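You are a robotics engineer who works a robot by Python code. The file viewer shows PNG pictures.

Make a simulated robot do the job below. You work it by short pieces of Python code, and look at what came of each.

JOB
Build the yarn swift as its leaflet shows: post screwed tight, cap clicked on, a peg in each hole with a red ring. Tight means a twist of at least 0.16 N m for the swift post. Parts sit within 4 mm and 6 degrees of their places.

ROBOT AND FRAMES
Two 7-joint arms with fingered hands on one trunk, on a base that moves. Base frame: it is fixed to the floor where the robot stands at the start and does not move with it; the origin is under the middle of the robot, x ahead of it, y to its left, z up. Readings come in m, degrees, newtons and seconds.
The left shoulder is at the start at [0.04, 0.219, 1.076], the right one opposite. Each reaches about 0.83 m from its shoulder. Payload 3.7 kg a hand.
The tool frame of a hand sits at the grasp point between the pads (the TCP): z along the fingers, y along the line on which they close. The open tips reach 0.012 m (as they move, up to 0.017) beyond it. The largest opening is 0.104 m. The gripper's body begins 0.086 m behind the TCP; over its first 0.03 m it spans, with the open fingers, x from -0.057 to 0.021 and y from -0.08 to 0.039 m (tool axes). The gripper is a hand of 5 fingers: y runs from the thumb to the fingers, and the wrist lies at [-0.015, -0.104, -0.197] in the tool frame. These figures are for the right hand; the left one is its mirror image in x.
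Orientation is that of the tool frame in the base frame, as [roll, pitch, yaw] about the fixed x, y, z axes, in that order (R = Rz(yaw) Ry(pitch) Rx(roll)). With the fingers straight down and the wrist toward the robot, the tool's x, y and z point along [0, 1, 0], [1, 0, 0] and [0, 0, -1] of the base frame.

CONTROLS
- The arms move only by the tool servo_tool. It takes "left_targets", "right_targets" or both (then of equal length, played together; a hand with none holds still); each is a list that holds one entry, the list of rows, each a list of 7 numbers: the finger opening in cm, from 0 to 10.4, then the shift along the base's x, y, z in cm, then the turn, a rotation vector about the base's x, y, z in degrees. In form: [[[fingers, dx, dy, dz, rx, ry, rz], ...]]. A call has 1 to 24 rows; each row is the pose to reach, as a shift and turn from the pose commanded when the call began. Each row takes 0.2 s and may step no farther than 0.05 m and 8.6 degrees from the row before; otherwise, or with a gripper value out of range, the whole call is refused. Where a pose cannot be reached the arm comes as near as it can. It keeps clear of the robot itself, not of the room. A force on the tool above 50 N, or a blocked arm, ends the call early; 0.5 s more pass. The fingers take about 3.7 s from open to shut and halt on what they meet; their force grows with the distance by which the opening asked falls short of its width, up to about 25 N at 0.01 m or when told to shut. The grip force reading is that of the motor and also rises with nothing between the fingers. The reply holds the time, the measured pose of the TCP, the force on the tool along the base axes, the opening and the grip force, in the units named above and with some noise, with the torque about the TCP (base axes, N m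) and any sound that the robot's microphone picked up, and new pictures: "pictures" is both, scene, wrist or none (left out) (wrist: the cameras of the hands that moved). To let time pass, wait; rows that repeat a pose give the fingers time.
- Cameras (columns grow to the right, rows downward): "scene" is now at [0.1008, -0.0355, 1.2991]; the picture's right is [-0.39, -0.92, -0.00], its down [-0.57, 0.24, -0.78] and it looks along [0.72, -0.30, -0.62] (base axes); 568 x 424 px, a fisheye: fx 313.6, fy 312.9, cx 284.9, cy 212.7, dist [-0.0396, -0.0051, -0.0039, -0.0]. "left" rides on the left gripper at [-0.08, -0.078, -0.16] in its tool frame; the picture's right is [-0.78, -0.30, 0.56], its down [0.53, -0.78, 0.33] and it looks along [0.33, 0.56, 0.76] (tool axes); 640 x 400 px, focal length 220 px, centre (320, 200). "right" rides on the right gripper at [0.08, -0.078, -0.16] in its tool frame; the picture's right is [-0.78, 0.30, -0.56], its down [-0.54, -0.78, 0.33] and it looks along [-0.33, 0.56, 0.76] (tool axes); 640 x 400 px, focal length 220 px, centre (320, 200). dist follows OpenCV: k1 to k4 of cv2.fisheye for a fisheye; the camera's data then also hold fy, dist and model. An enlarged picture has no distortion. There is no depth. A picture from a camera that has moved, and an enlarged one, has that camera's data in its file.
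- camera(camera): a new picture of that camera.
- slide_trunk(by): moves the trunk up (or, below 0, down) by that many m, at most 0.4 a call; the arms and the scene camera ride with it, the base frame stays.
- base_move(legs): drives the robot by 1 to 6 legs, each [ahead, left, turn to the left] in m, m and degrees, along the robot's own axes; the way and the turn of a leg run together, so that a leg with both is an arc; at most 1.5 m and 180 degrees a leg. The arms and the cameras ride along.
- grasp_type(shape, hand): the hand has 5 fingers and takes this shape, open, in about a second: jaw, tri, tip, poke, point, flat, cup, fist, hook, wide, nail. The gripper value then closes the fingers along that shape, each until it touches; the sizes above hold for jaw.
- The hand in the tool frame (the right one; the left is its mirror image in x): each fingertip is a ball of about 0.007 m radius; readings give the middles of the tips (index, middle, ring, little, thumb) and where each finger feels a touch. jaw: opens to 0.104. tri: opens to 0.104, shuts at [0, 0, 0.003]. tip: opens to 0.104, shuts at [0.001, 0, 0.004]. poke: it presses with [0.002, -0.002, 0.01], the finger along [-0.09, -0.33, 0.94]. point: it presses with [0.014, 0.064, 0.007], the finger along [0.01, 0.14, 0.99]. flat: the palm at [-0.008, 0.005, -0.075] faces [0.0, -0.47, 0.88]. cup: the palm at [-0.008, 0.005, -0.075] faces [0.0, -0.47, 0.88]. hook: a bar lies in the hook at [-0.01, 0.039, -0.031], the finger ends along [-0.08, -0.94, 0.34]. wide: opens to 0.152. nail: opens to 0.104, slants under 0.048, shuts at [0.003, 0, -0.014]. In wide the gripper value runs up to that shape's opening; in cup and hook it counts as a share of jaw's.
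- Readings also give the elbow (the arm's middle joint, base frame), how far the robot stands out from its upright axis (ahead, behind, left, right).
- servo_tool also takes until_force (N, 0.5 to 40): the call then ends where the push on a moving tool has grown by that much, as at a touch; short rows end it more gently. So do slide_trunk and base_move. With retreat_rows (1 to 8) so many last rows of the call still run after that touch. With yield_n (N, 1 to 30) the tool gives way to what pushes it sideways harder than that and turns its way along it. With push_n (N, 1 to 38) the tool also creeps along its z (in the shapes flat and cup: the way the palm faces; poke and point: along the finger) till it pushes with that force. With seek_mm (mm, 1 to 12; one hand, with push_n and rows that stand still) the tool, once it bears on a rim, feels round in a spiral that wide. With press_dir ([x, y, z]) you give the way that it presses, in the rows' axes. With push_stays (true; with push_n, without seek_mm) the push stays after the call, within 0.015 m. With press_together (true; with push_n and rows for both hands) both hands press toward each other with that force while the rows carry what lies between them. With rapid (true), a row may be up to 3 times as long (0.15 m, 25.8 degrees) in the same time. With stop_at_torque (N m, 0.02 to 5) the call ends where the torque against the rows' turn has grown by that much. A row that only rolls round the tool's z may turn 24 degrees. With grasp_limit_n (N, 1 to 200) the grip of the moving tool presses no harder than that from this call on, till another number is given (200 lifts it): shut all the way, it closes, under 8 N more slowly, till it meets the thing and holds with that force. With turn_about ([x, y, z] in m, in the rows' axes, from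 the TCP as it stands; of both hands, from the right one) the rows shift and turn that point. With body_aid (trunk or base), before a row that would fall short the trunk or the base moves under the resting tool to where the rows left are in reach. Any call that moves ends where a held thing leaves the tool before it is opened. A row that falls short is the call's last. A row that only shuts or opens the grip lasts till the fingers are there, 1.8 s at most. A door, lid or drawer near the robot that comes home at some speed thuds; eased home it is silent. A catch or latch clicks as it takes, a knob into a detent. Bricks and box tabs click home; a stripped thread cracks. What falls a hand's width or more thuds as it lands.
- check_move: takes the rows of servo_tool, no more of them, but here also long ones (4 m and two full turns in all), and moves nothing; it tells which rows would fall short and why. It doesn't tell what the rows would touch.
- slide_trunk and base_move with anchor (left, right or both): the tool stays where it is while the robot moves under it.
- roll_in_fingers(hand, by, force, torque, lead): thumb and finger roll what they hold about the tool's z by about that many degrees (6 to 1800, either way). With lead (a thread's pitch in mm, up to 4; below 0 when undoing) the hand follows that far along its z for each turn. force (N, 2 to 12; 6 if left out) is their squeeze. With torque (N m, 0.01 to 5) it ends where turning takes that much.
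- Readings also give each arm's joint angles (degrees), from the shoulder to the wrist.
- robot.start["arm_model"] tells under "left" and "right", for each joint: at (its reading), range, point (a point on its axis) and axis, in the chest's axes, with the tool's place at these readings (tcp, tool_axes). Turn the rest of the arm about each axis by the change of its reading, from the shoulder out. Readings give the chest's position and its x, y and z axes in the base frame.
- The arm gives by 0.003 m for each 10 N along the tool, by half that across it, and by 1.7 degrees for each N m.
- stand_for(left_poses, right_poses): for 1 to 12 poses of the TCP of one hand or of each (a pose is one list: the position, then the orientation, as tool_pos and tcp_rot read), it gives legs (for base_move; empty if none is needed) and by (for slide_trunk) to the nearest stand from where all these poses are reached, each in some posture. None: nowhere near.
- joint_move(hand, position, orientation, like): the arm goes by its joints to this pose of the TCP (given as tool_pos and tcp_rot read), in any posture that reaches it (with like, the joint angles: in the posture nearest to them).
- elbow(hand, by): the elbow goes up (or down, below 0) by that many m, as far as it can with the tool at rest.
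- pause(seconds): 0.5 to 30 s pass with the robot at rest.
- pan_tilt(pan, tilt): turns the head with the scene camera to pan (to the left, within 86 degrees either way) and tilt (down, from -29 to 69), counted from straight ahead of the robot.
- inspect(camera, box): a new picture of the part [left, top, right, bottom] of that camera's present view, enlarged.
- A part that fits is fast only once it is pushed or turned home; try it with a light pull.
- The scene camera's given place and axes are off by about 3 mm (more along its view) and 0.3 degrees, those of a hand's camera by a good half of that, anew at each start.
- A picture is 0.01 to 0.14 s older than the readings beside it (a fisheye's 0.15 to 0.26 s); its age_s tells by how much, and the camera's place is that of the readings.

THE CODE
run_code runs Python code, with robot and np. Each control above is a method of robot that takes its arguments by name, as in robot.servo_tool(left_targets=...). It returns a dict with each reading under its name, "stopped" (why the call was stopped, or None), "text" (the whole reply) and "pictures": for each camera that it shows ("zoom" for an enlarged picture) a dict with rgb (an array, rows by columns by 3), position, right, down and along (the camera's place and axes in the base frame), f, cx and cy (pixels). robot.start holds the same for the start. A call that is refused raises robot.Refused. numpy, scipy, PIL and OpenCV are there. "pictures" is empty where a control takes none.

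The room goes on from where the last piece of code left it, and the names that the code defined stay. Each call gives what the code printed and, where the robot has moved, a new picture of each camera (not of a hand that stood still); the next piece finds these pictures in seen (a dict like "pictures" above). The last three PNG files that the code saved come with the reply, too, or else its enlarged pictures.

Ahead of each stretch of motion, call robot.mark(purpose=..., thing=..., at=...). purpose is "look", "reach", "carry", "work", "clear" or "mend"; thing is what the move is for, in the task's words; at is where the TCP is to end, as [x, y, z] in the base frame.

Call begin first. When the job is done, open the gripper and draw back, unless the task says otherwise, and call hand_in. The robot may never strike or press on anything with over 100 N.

Request:
begin()

```text
The code runs in /workdir/runs/start0.
time_s: 0.0
left_tool_pos: [0.4798, -0.0048, 1.0992]
left_tcp_rot: [-179.9, 0.0, 90.0]
left_force: [0.3, 0.6, 0.7]
left_torque: [0.0, 0.05, 0.01]
left_grip_width: 0.1036
left_gripper_force: 0.0
left_shape: jaw
left_fingertips: [[-0.006, 0.0582, 0.0027], [0.011, 0.0596, 0.0035], [0.0282, 0.0598, -0.0006], [0.0428, 0.0571, -0.0187], [0.0001, -0.0595, 0.0024]]
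left_joint angles: [100.1, 10.5, -59.5, 92.5, 62.2, -113.6, 68.9]
left_elbow: [0.3485, 0.2603, 1.141]
right_tool_pos: [0.3552, -0.3625, 1.1306]
right_tcp_rot: [-179.8, -0.2, 90.1]
right_force: [-0.2, 0.8, 0.7]
right_torque: [-0.01, 0.04, -0.01]
right_grip_width: 0.1038
right_gripper_force: 0.1
right_shape: jaw
right_fingertips: [[0.0061, 0.0584, 0.0032], [-0.0114, 0.0589, 0.004], [-0.0285, 0.0594, -0.0001], [-0.0436, 0.058, -0.0184], [0.0001, -0.0591, 0.0027]]
right_joint angles: [16.5, 112.4, 22.0, 114.6, 109.1, -81.4, 31.3]
right_elbow: [0.0222, -0.5105, 1.2039]
trunk travel left (down, up): [-0.313, 0.158]
robot x, y, heading: [0.0019, -0.0007, 0.2]
stands out: [0.556, 0.393, 0.327, 0.588]
chest position: [0.001, -0.0017, 1.0752]
chest axes: [[1.0, 0.0, -0.001], [0.0, 1.0, 0.0018], [0.001, -0.0018, 1.0]]
head pan, tilt: [-22.6, 38.3]
at 0 s; pictures: scene, right, left
```

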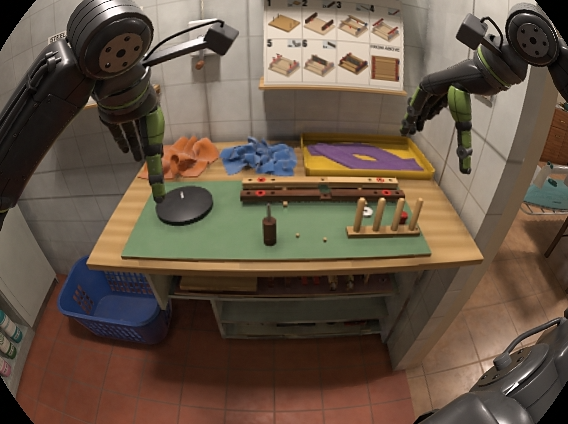

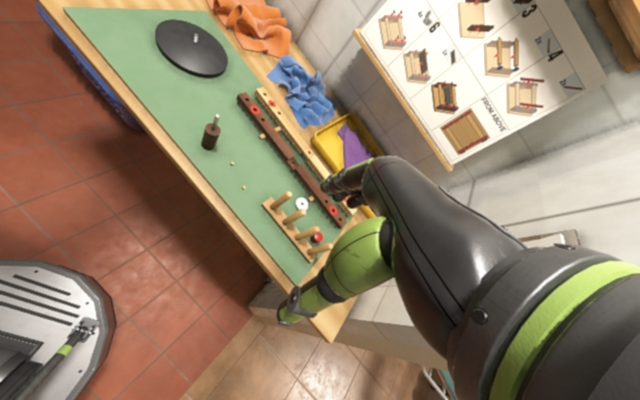

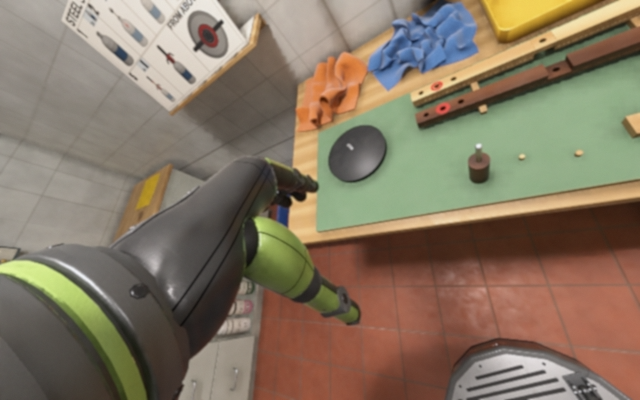

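```python
import json
from PIL import Image
print(robot.start.keys())
print(json.dumps(robot.start['arm_model'],default=lambda o: np.array(o).tolist()))
for k,p in robot.start['pictures'].items():
    print(k,{a:(b if a!='rgb' else b.shape) for a,b in p.items()})
def save(p,name):
    Image.fromarray(p['rgb'] if isinstance(p,dict) else p).save(name)
r=robot.inspect(camera='scene',box=[255,0,415,100]); save(r['pictures']['zoom'],'a.png')
print({a:(b if a!='rgb' else b.shape) for a,b in r['pictures']['zoom'].items()})
r=robot.inspect(camera='left',box=[50,0,270,130]); save(r['pictures']['zoom'],'b.png')
r=robot.inspect(camera='scene',box=[130,140,450,280]); save(r['pictures']['zoom'],'c.png')
```

```text
dict_keys(['stopped', 'text', 'time_s', 'left_tool_pos', 'left_tcp_rot', 'left_force', 'left_torque', 'left_grip_width', 'left_gripper_force', 'left_shape', 'left_fingertips', 'left_joint angles', 'left_elbow', 'right_tool_pos', 'right_tcp_rot', 'right_force', 'right_torque', 'right_grip_width', 'right_gripper_force', 'right_shape', 'right_fingertips', 'right_joint angles', 'right_elbow', 'trunk travel left (down, up)', 'robot x, y, heading', 'stands out', 'chest position', 'chest axes', 'head pan, tilt', 'pictures', 'arm_model'])
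{"left": {"at": [100.13, 10.45, -59.5, 92.49, 62.21, -113.62, 68.92], "range": [[-66.0, 170.0], [-23.0, 147.0], [-147.0, 147.0], [2.0, 144.0], [-164.0, 164.0], [-115.0, 115.0], [-172.0, 172.0]], "point": [[0.039, 0.1525, 0.0004], [0.039, 0.2211, 0.0002], [0.1311, 0.2383, 0.0167], [0.3473, 0.2618, 0.0658], [0.3687, 0.1847, 0.1186], [0.3731, 0.0148, 0.2222], [0.4062, 0.0147, 0.1783]], "axis": [[0.0, -1.0, 0.0018], [-0.1768, 0.0018, 0.9842], [-0.9679, -0.1817, -0.1735], [0.243, -0.5006, -0.8309], [-0.022, 0.8535, -0.5207], [-0.7447, -0.3615, -0.5611], [-0.6023, 0.002, 0.7982]], "slides": [false, false, false, false, false, false, false], "tcp": [0.4777, -0.0007, 0.0251], "tool_axes": [[-0.0004, 1.0, -0.0028], [1.0, 0.0004, 0.0007], [0.0007, -0.0028, -1.0]]}, "right": {"at": [16.48, 112.41, 21.96, 114.61, 109.11, -81.39, 31.34], "range": [[-66.0, 170.0], [-23.0, 147.0], [-147.0, 147.0], [2.0, 144.0], [-164.0, 164.0], [-115.0, 115.0], [-172.0, 172.0]], "point": [[0.039, -0.1487, 0.0009], [0.039, -0.2172, 0.001], [0.0287, -0.3051, 0.0359], [0.0204, -0.5074, 0.1294], [0.0966, -0.4747, 0.1774], [0.2487, -0.3721, 0.2546], [0.2818, -0.3722, 0.2107]], "axis": [[0.0, -1.0, 0.0018], [-0.9586, -0.0005, -0.2846], [-0.1085, -0.9238, 0.3671], [-0.6025, 0.3549, 0.7149], [0.7641, 0.5154, 0.3881], [0.4153, -0.8532, 0.3155], [0.6025, -0.0018, -0.7981]], "slides": [false, false, false, false, false, false, false], "tcp": [0.3533, -0.3576, 0.0575], "tool_axes": [[-0.0002, 1.0, -0.0025], [1.0, 0.0003, 0.0009], [0.0009, -0.0025, -1.0]]}}
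scene {'position': array([ 0.1008, -0.0355,  1.2991]), 'right': array([-0.385 , -0.9229, -0.0013]), 'down': array([-0.5728,  0.24  , -0.7837]), 'along': array([ 0.7236, -0.301 , -0.6211]), 'f': 313.6, 'cx': 284.9, 'cy': 212.7, 'fy': 312.9, 'dist': array([-0.0396, -0.0051, -0.0039, -0.    ]), 'model': 'fisheye', 'age_s': 0.227, 'rgb': (424, 568, 3)}
right {'position': array([ 0.2778, -0.2823,  1.2903]), 'right': array([ 0.2966, -0.7764,  0.556 ]), 'down': array([-0.7767, -0.5349, -0.3326]), 'along': array([ 0.5557, -0.3332, -0.7618]), 'f': 219.8, 'cx': 320.0, 'cy': 200.0, 'age_s': 0.129, 'rgb': (400, 640, 3)}
left {'position': array([ 0.4019, -0.0862,  1.2604]), 'right': array([-0.2964, -0.775 , -0.5582]), 'down': array([-0.7768,  0.5357, -0.3312]), 'along': array([ 0.5557,  0.3354, -0.7608]), 'f': 219.8, 'cx': 320.0, 'cy': 200.0, 'age_s': 0.12, 'rgb': (400, 640, 3)}
{'position': array([ 0.1008, -0.0355,  1.2991]), 'right': array([-0.385 , -0.9229, -0.0013]), 'down': array([-0.5728,  0.24  , -0.7837]), 'along': array([ 0.7236, -0.301 , -0.6211]), 'f': 839.2, 'cx': 98.4, 'cy': 828.0, 'age_s': 0.227, 'rgb': (568, 568, 3)}
at 0 s; pictures: a.png, b.png, c.png
```

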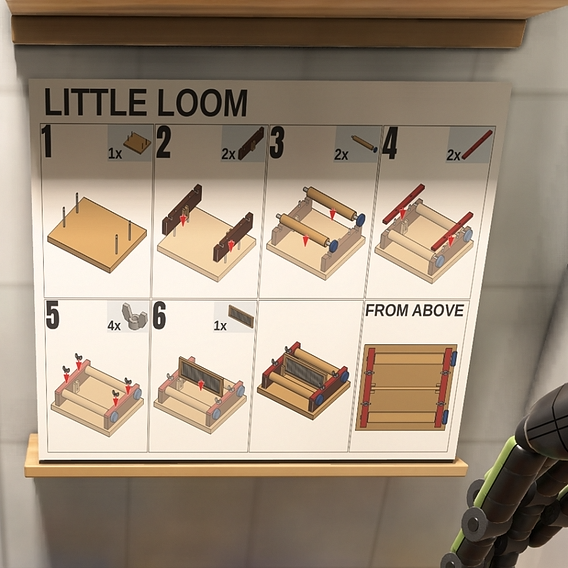

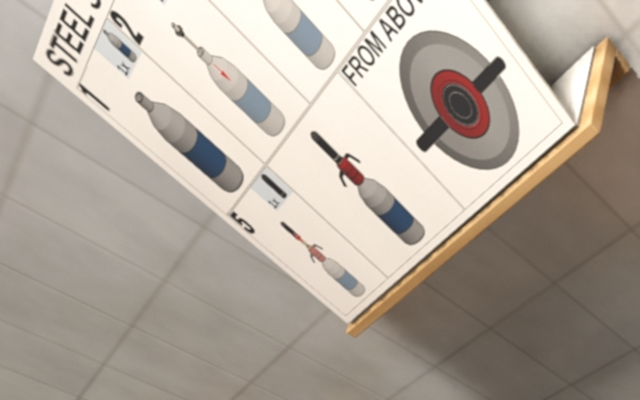

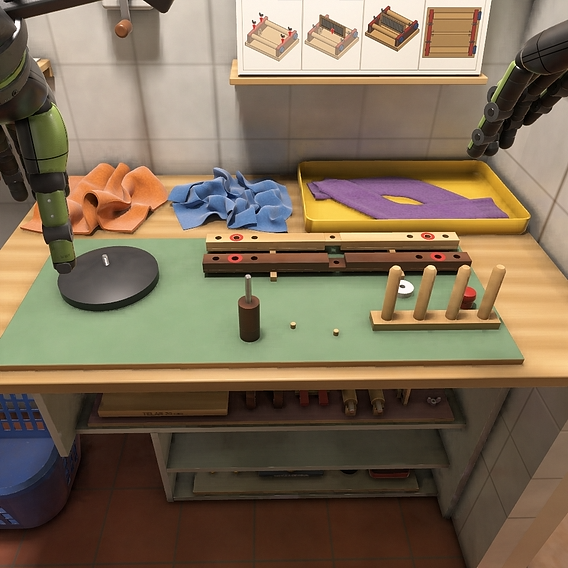

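```python
r=robot.inspect(camera='scene',box=[230,165,430,260]); save(r['pictures']['zoom'],'c.png'); Z0=r['pictures']['zoom']
r=robot.inspect(camera='scene',box=[140,170,240,240]); save(r['pictures']['zoom'],'b.png'); Z1=r['pictures']['zoom']
robot.mark(purpose='look',thing='yarn swift leaflet',at=robot.start['right_tool_pos'])
r=robot.pan_tilt(pan=-12,tilt=5)
print(r['text'])
```

```text
time_s: 1.4
left_tool_pos: [0.4795, -0.005, 1.0991]
left_tcp_rot: [-179.9, -0.1, 90.0]
left_force: [-0.5, 0.8, -0.5]
left_torque: [0.03, -0.01, 0.0]
left_grip_width: 0.1036
left_gripper_force: 0.1
left_shape: jaw
left_fingertips: [[-0.006, 0.0582, 0.0027], [0.011, 0.0596, 0.0035], [0.0282, 0.0598, -0.0006], [0.0428, 0.0571, -0.0187], [0.0001, -0.0595, 0.0024]]
left_joint angles: [100.1, 10.4, -59.5, 92.5, 62.2, -113.7, 68.9]
left_elbow: [0.3471, 0.2564, 1.1378]
right_tool_pos: [0.3556, -0.3624, 1.1303]
right_tcp_rot: [-179.8, -0.2, 90.1]
right_force: [-0.2, -0.5, -0.2]
right_torque: [0.02, 0.01, -0.06]
right_grip_width: 0.1038
right_gripper_force: 0.0
right_shape: jaw
right_fingertips: [[0.0061, 0.0584, 0.0032], [-0.0114, 0.0589, 0.004], [-0.0285, 0.0594, -0.0001], [-0.0436, 0.058, -0.0184], [0.0001, -0.0591, 0.0027]]
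right_joint angles: [16.3, 112.5, 22.0, 114.6, 109.2, -81.3, 31.3]
right_elbow: [0.0222, -0.5108, 1.2026]
trunk travel left (down, up): [-0.313, 0.158]
robot x, y, heading: [0.0019, -0.0007, 0.2]
stands out: [0.556, 0.393, 0.326, 0.588]
chest position: [0.001, -0.0017, 1.0752]
chest axes: [[1.0, 0.0, -0.0009], [0.0, 1.0, 0.0018], [0.0009, -0.0018, 1.0]]
head pan, tilt: [-12.0, 5.0]
at 1 s; pictures: scene, c.png, b.png
```

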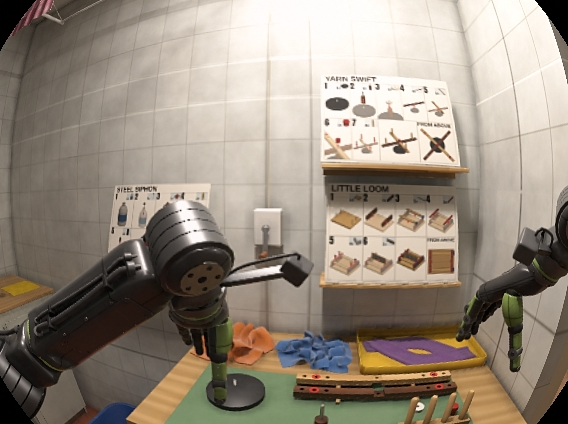

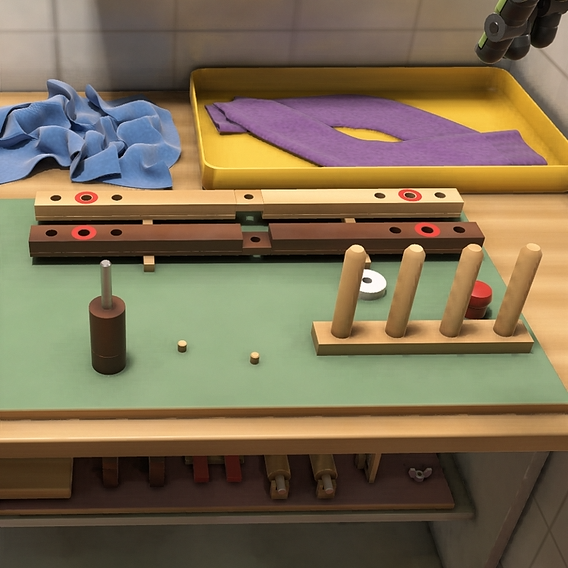

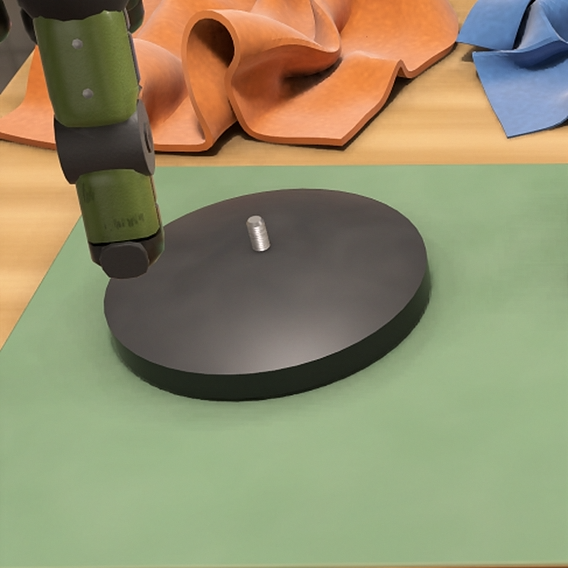

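```python
def zoom(cam,box,name=None,scale=1):
    r=robot.inspect(camera=cam,box=[int(b) for b in box]); p=r['pictures']['zoom']
    if name:
        im=Image.fromarray(p['rgb'])
        if scale!=1: im=im.resize((int(im.width*scale),int(im.height*scale)),Image.LANCZOS)
        im.save(name)
    return p
zoom('scene',[318,68,462,172],'a.png',1.8)
zoom('scene',[320,72,390,125],'b.png',1.6)
zoom('scene',[385,72,455,125],'c.png',1.6);
```

```text
at 1 s; pictures: a.png, b.png, c.png
```

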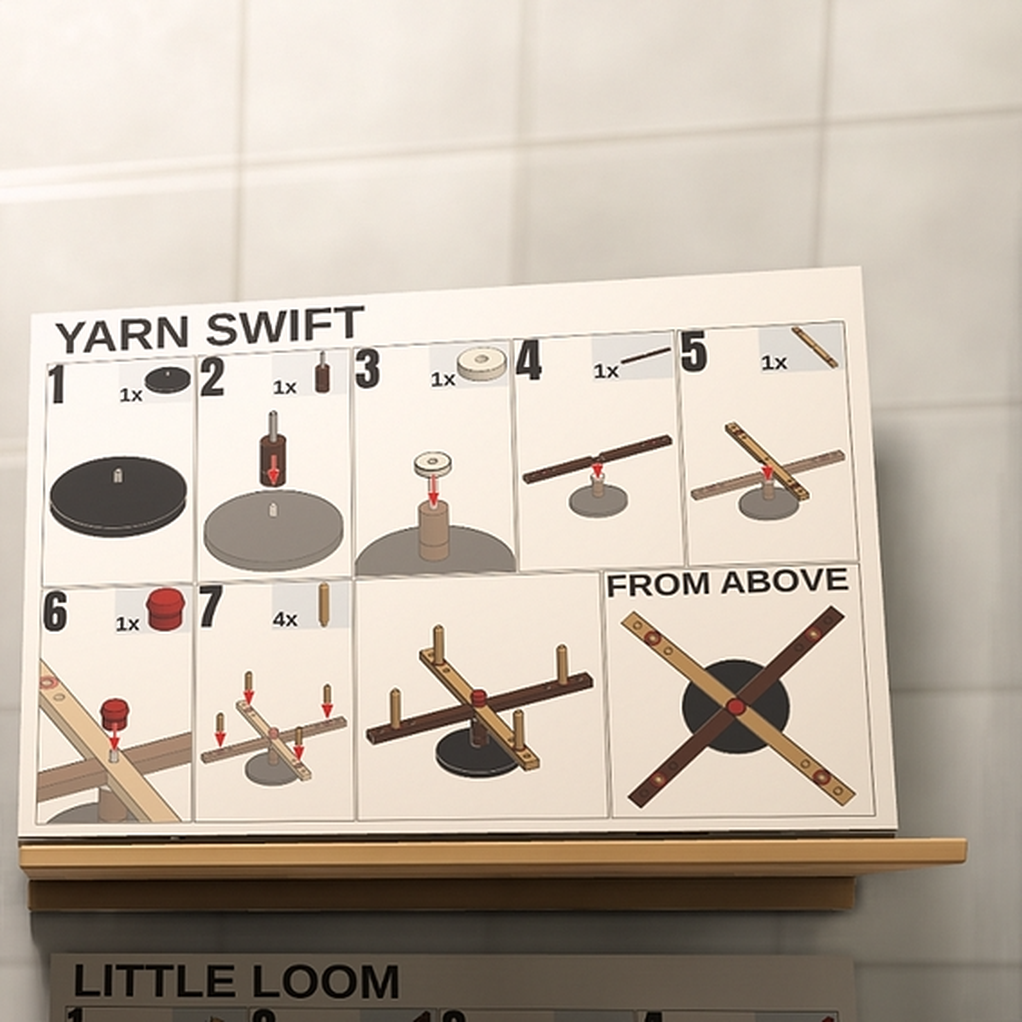

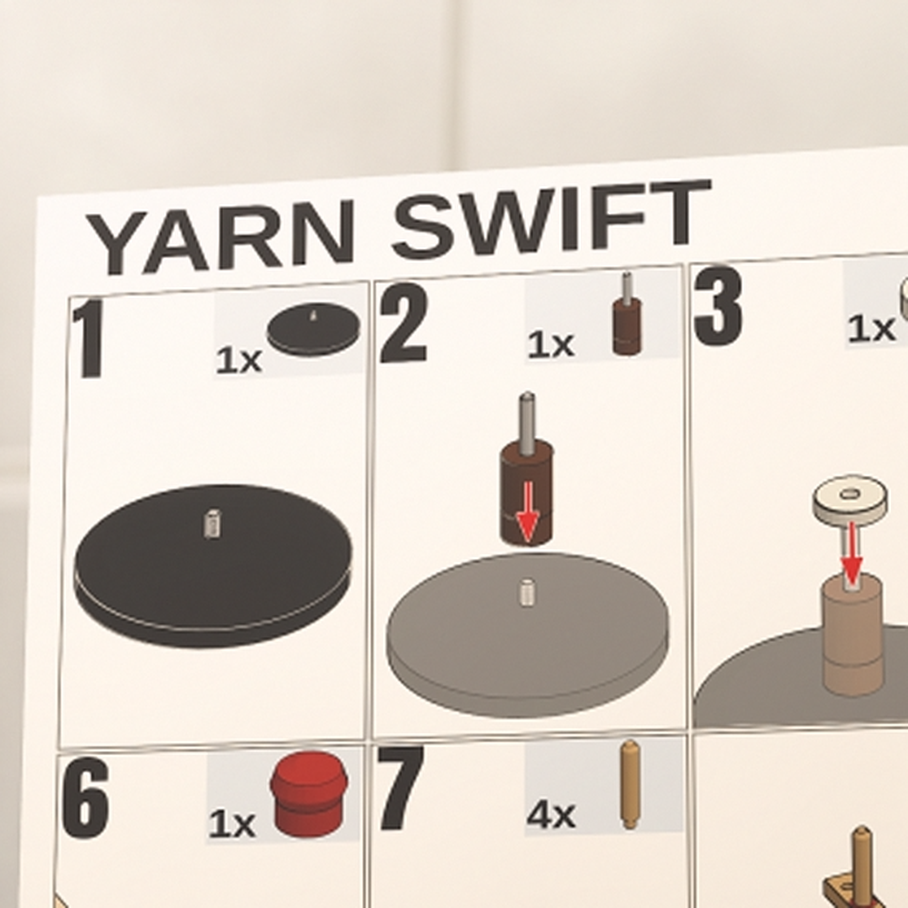

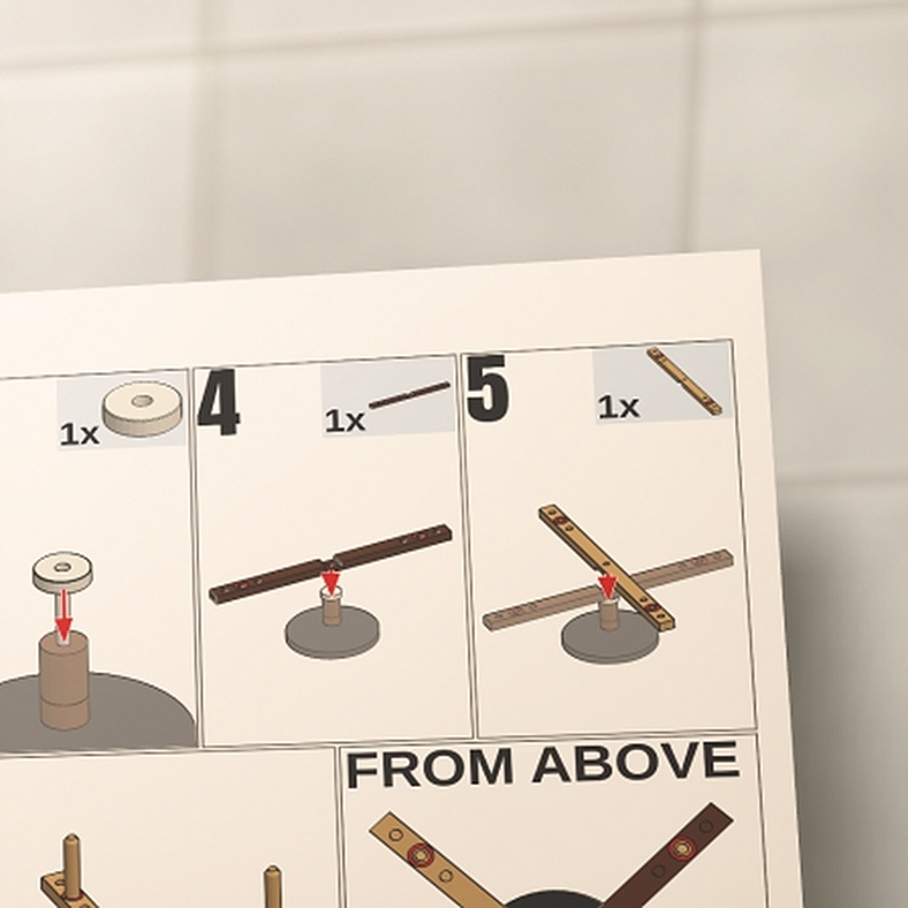

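```python
zoom('scene',[320,112,385,168],'a.png',1.6)
zoom('scene',[378,115,422,168],'b.png',1.6)
zoom('scene',[412,115,462,168],'c.png',1.6);
```

```text
at 1 s; pictures: a.png, b.png, c.png
```

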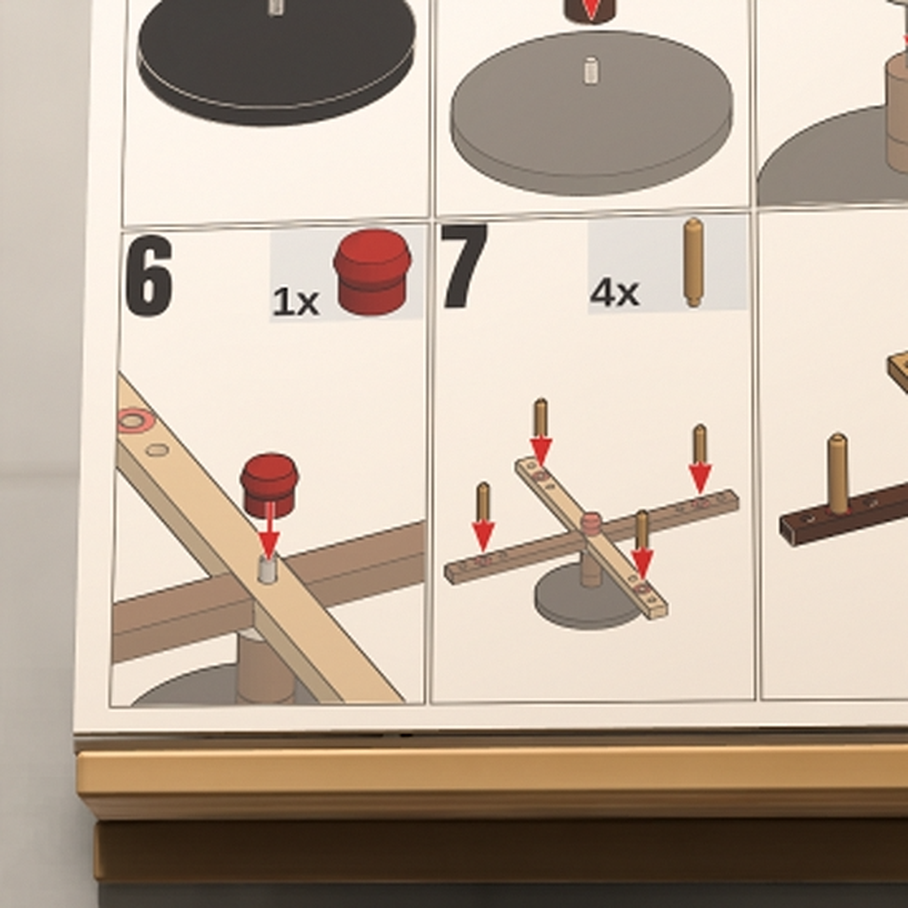

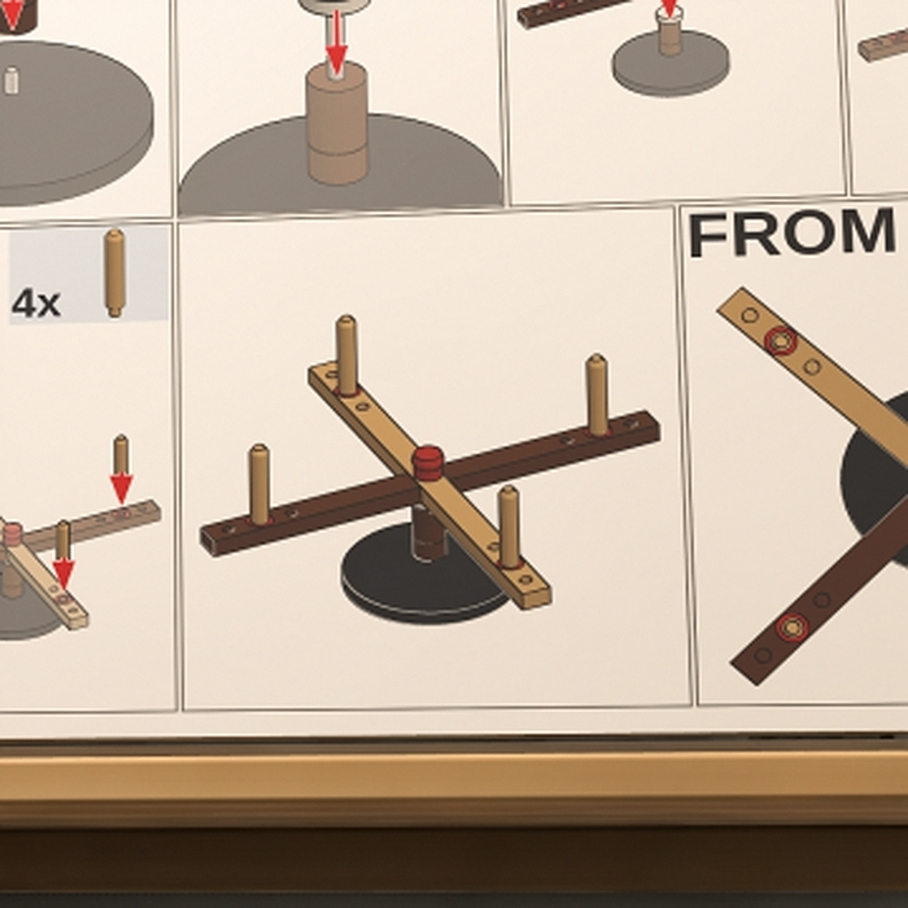

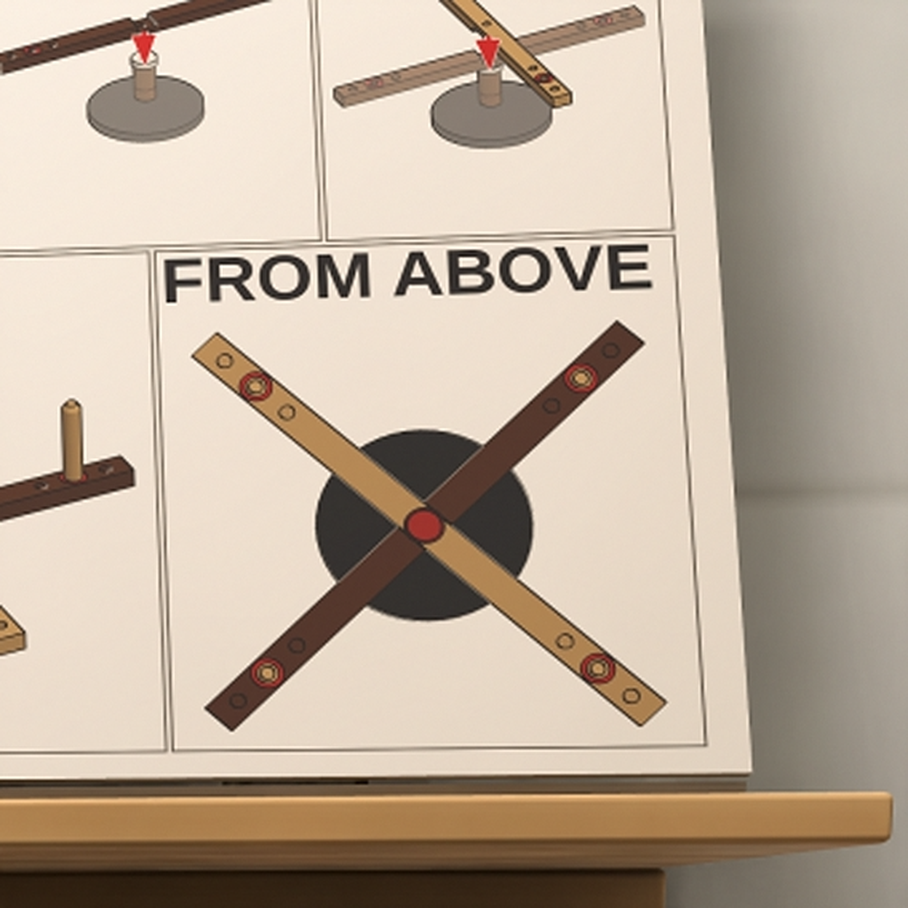

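```python
import cv2
from scipy.spatial.transform import Rotation as Rot
from scipy.optimize import least_squares
from PIL import ImageDraw
np.set_printoptions(precision=4,suppress=True,linewidth=160)
def ray(p,u,v):
    if p.get('model')=='fisheye':
        K=np.array([[p['f'],0,p['cx']],[0,p['fy'],p['cy']],[0,0,1]])
        x,y=cv2.fisheye.undistortPoints(np.array([[[u,v]]],float),K,np.array(p['dist'],float))[0,0]
    else:
        x=(u-p['cx'])/p['f']; y=(v-p['cy'])/p.get('fy',p['f'])
    d=np.array(p['right'])*x+np.array(p['down'])*y+np.array(p['along'])
    return np.array(p['position']),d/np.linalg.norm(d)
def proj(p,X):
    X=np.atleast_2d(np.array(X,float))-np.array(p['position'])
    c=np.stack([X@np.array(p['right']),X@np.array(p['down']),X@np.array(p['along'])],1)
    if p.get('model')=='fisheye':
        K=np.array([[p['f'],0,p['cx']],[0,p['fy'],p['cy']],[0,0,1]])
        o=cv2.fisheye.distortPoints((c[:,:2]/c[:,2:])[None],K,np.array(p['dist'],float))[0]
    else:
        o=np.stack([p['cx']+p['f']*c[:,0]/c[:,2],p['cy']+p.get('fy',p['f'])*c[:,1]/c[:,2]],1)
    return o if len(o)>1 else o[0]
def onz(p,u,v,z):
    o,d=ray(p,u,v); return o+d*(z-o[2])/d[2]
def tri(*obs):
    A=np.zeros((3,3));b=np.zeros(3);R=[]
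    for p,u,v in obs:
        o,d=ray(p,u,v); M=np.eye(3)-np.outer(d,d);A+=M;b+=M@o;R.append((o,M))
    X=np.linalg.solve(A,b)
    return X,np.array([np.linalg.norm(M@(X-o)) for o,M in R])
robot.mark(purpose='look',thing='swift parts',at=robot.start['right_tool_pos'])
r=robot.pan_tilt(pan=-20,tilt=40)
S=r['pictures']['scene']
print({a:(b if a!='rgb' else b.shape) for a,b in S.items()})
L0=robot.camera(camera='left')['pictures']['left'];R0=robot.camera(camera='right')['pictures']['right']
ZL1=zoom('left',[320,90,510,210],'a.png',1.6)
ZR1=zoom('right',[130,10,370,160],'b.png',1.6)
ZS1=zoom('scene',[160,170,300,250],'c.png',1.6)
```

```text
{'position': array([ 0.1012, -0.0314,  1.2966]), 'right': array([-0.3417, -0.9398, -0.0013]), 'down': array([-0.6039,  0.2207, -0.7659]), 'along': array([ 0.7201, -0.2609, -0.643 ]), 'f': 313.6, 'cx': 284.9, 'cy': 212.7, 'fy': 312.9, 'dist': array([-0.0396, -0.0051, -0.0039, -0.    ]), 'model': 'fisheye', 'age_s': 0.247, 'rgb': (424, 568, 3)}
at 3 s; pictures: scene, a.png, b.png, c.png
```

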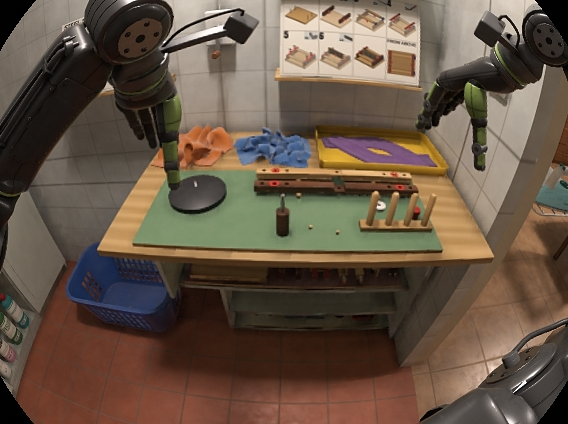

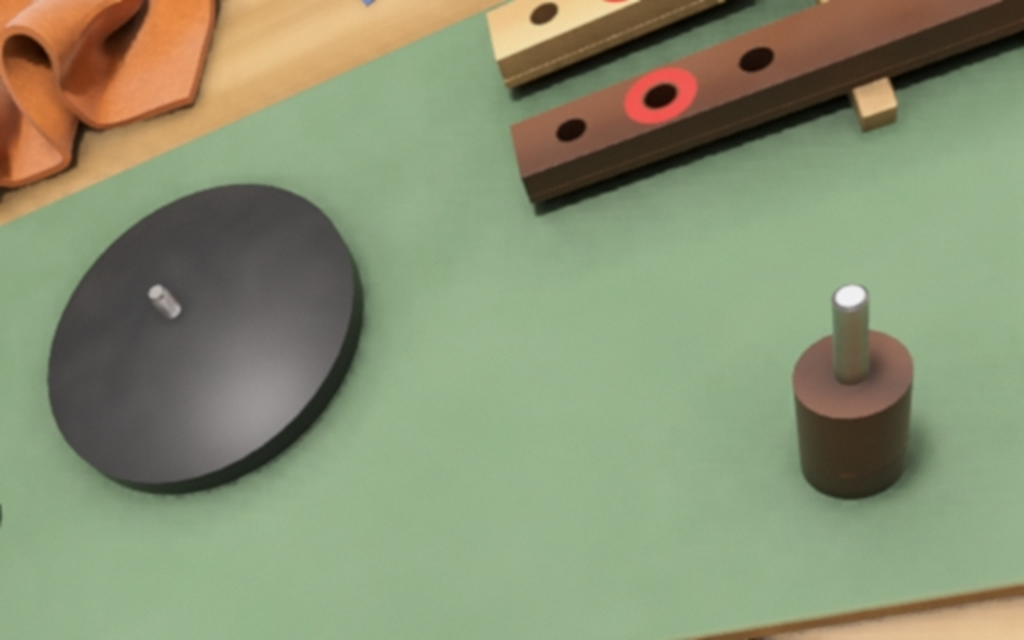

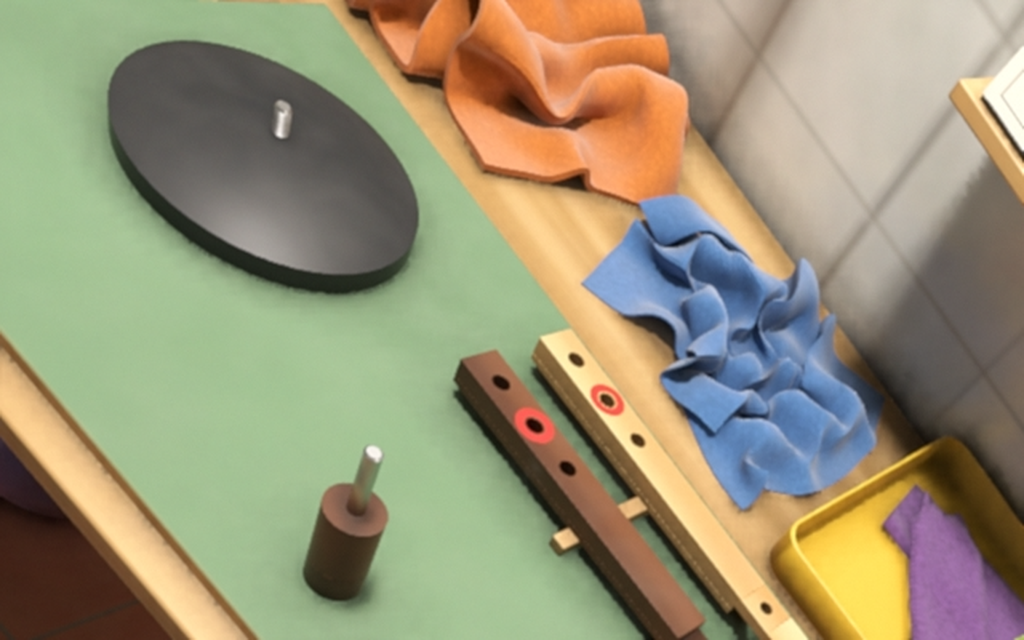

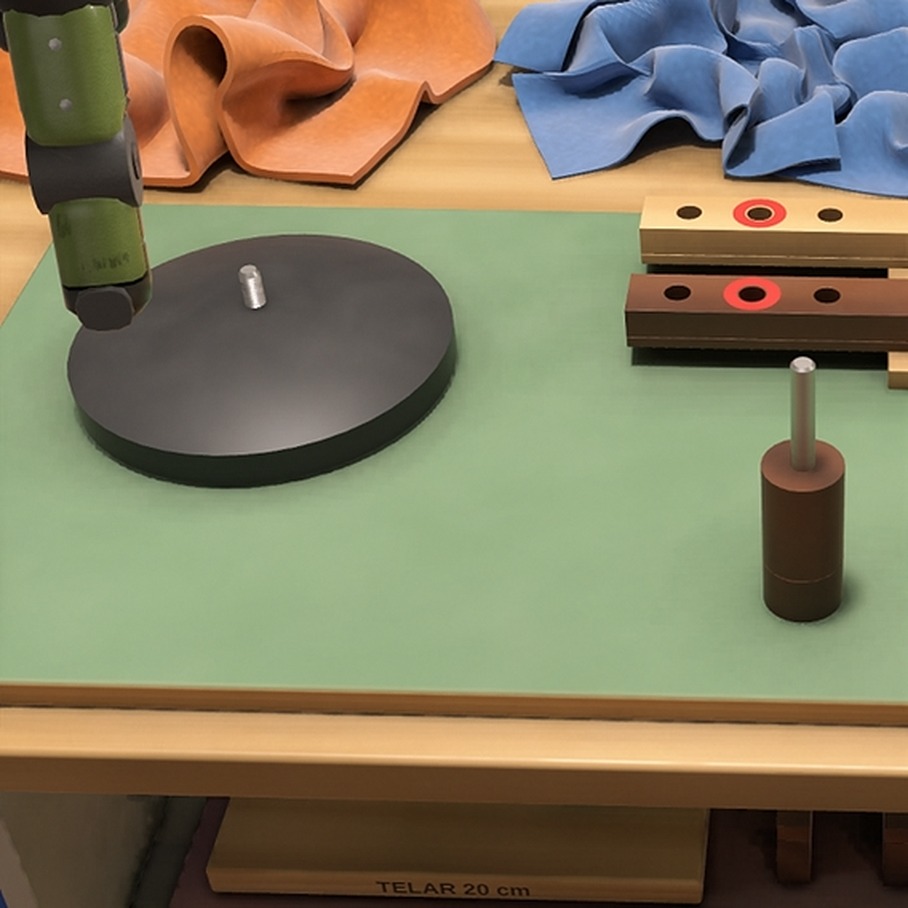

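```python
def T(name,*obs,s=1.6):
    X,e=tri(*[(p,(u+.5)/s-.5,(v+.5)/s-.5) for p,u,v in obs]); print(name,X,e*1000); return X
T('stud top',(ZL1,156,292),(ZR1,283,104),(ZS1,249,270))
T('stud bot',(ZL1,173,312),(ZR1,281,135),(ZS1,256,304))
T('pin top',(ZL1,850,295),(ZR1,373,453),(ZS1,803,363))
T('pin bot',(ZL1,852,373),(ZR1,355,509),(ZS1,803,465))
T('dark ringL',(ZL1,660,96),(ZR1,535,426),(ZS1,752,294))
T('dark h1',(ZL1,570,130),(ZR1,501,382),(ZS1,677,293))
T('dark h3',(ZL1,756,59),(ZR1,567,468),(ZS1,827,296))
T('light h1',(ZL1,544,13),(ZR1,576,359),(ZS1,689,213))
ZL2=zoom('left',[470,10,640,180],'a.png',1.6)
ZR2=zoom('right',[230,160,380,275],'b.png',1.6)
ZS2=zoom('scene',[345,165,445,245],'c.png',1.6)
```

```text
stud top [ 0.7586 -0.0346  0.8824] [1.6523 1.607  2.4293]
stud bot [ 0.7606 -0.0345  0.864 ] [1.3123 0.9703 1.5275]
pin top [ 0.5607 -0.1923  0.9353] [1.6239 1.6544 2.155 ]
pin bot [ 0.5607 -0.1921  0.8935] [1.3664 1.827  2.2305]
dark ringL [ 0.7053 -0.2222  0.8609] [1.6565 1.4781 2.0678]
dark h1 [ 0.7163 -0.1941  0.8612] [1.7527 1.6307 2.3132]
dark h3 [ 0.6935 -0.2497  0.8615] [2.0322 1.7317 2.4175]
light h1 [ 0.7712 -0.2161  0.8618] [2.1027 1.6981 2.559 ]
at 3 s; pictures: a.png, b.png, c.png
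```

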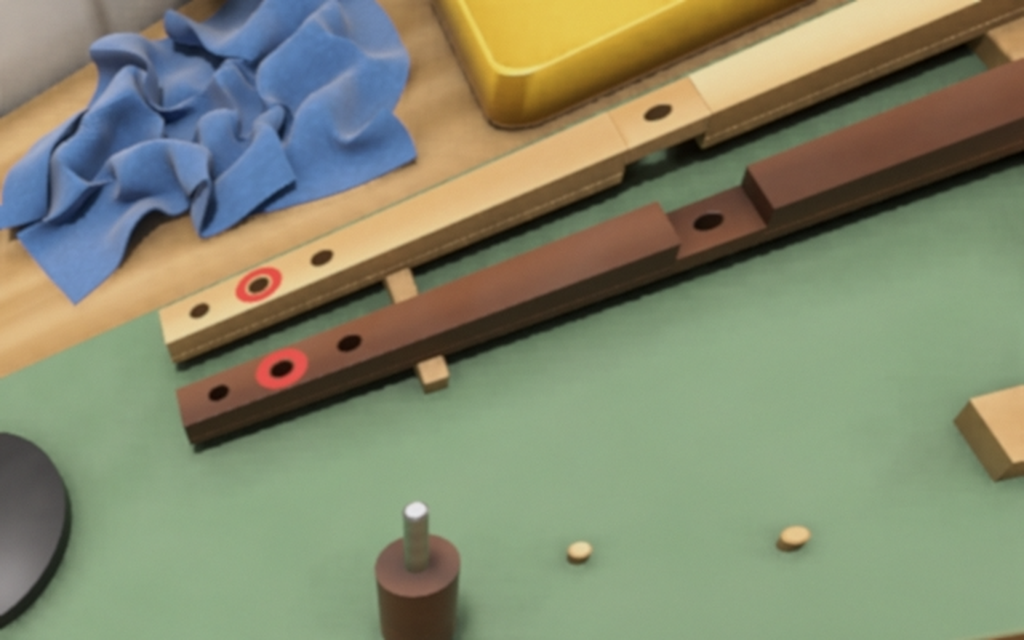

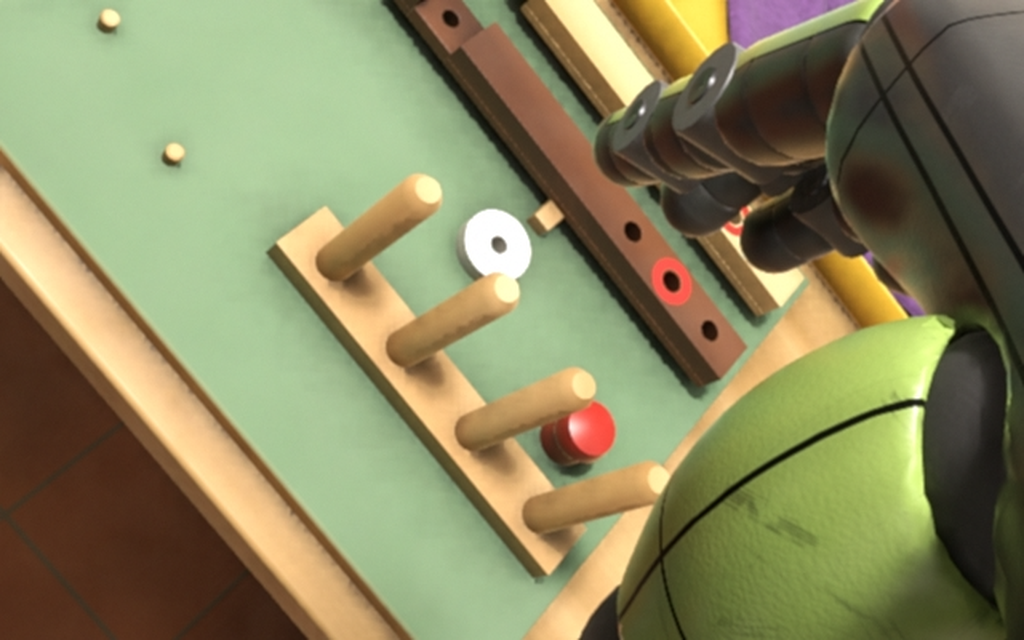

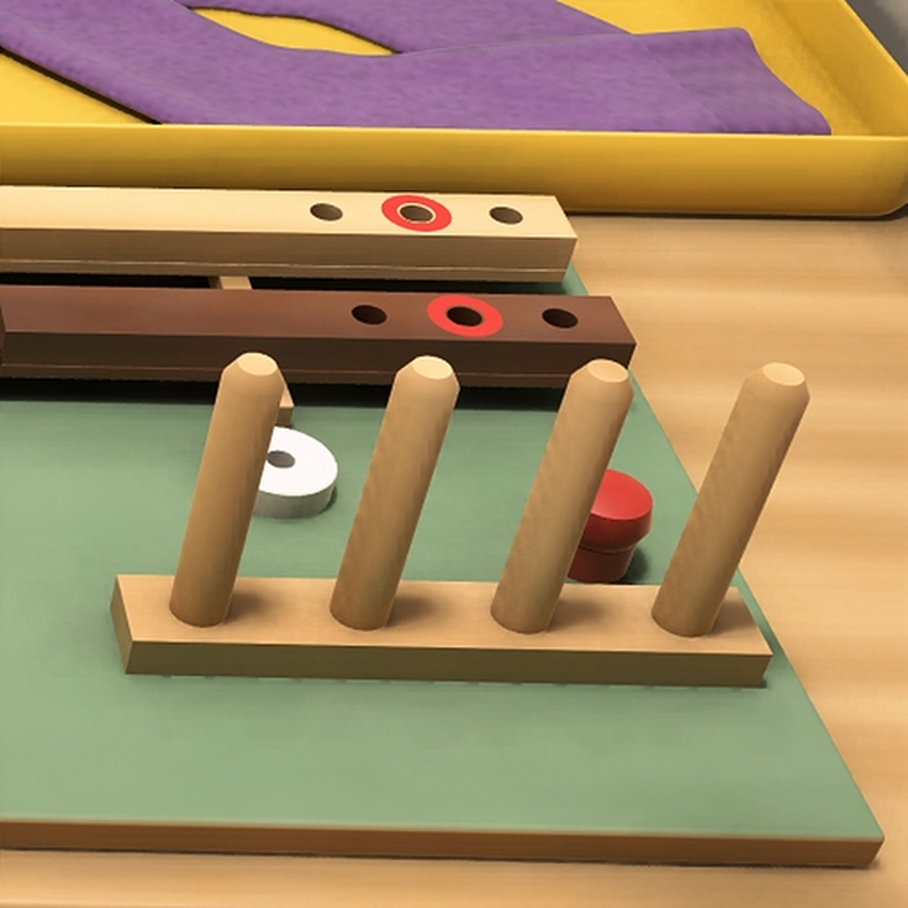

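```python
T('washer hole',(ZR2,498,244),(ZS2,280,459))
T('peg1',(ZR2,428,190),(ZS2,258,364))
T('peg2',(ZR2,506,290),(ZS2,432,367))
T('peg3',(ZR2,583,385),(ZS2,607,371))
T('peg4',(ZR2,659,480),(ZS2,783,375))
T('dark ringR',(ZR2,671,281),(ZS2,464,316))
T('dark hR1',(ZR2,709,330),(ZS2,559,318))
T('dark hR3',(ZR2,632,231),(ZS2,369,314))
T('cap top',(ZR2,589,429),(ZS2,611,492))
T('rack c',(ZR2,326,206),(ZS2,118,575))
T('dark mid',(ZR2,451,18),(ZL2,708,222))
T('nub1',(ZR2,109,18),(ZL2,580,550))
T('nub2',(ZR2,175,152),(ZL2,796,536))
T('light mid',(ZR1,766,608),(ZL2,658,113))
T('light ringL',(ZR1,607,400),(ZL2,259,285),(ZS1,759,214))
ZS3=zoom('scene',[270,160,370,245],'a.png',1.6)
ZS4=zoom('scene',[90,150,230,270],'b.png',1.6)
ZL3=zoom('left',[280,60,460,260],'c.png',1.6)
```

```text
washer hole [ 0.562  -0.4384  0.8422] [1.8469 1.8469]
peg1 [ 0.5083 -0.3758  0.9309] [1.9483 1.9483]
peg2 [ 0.492  -0.4176  0.9302] [1.578 1.578]
peg3 [ 0.4765 -0.4599  0.929 ] [1.8046 1.8046]
peg4 [ 0.4609 -0.5032  0.9273] [1.6451 1.6451]
dark ringR [ 0.5877 -0.5194  0.8585] [1.7283 1.7283]
dark hR1 [ 0.5773 -0.5477  0.8577] [1.6937 1.6937]
dark hR3 [ 0.5978 -0.4906  0.8597] [1.8392 1.8392]
cap top [ 0.4986 -0.5035  0.8593] [1.6067 1.6067]
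rack c [ 0.5292 -0.362   0.8455] [1.9922 1.9922]
dark mid [ 0.6437 -0.3685  0.8568] [0.5764 0.5764]
nub1 [ 0.5515 -0.252   0.8447] [0.7458 0.7458]
nub2 [ 0.5164 -0.3     0.8447] [0.4312 0.4312]
light mid [ 0.6982 -0.3899  0.8663] [0.6998 0.6998]
light ringL [ 0.7603 -0.244   0.8615] [1.539  2.0714 2.3102]
at 3 s; pictures: a.png, b.png, c.png
```

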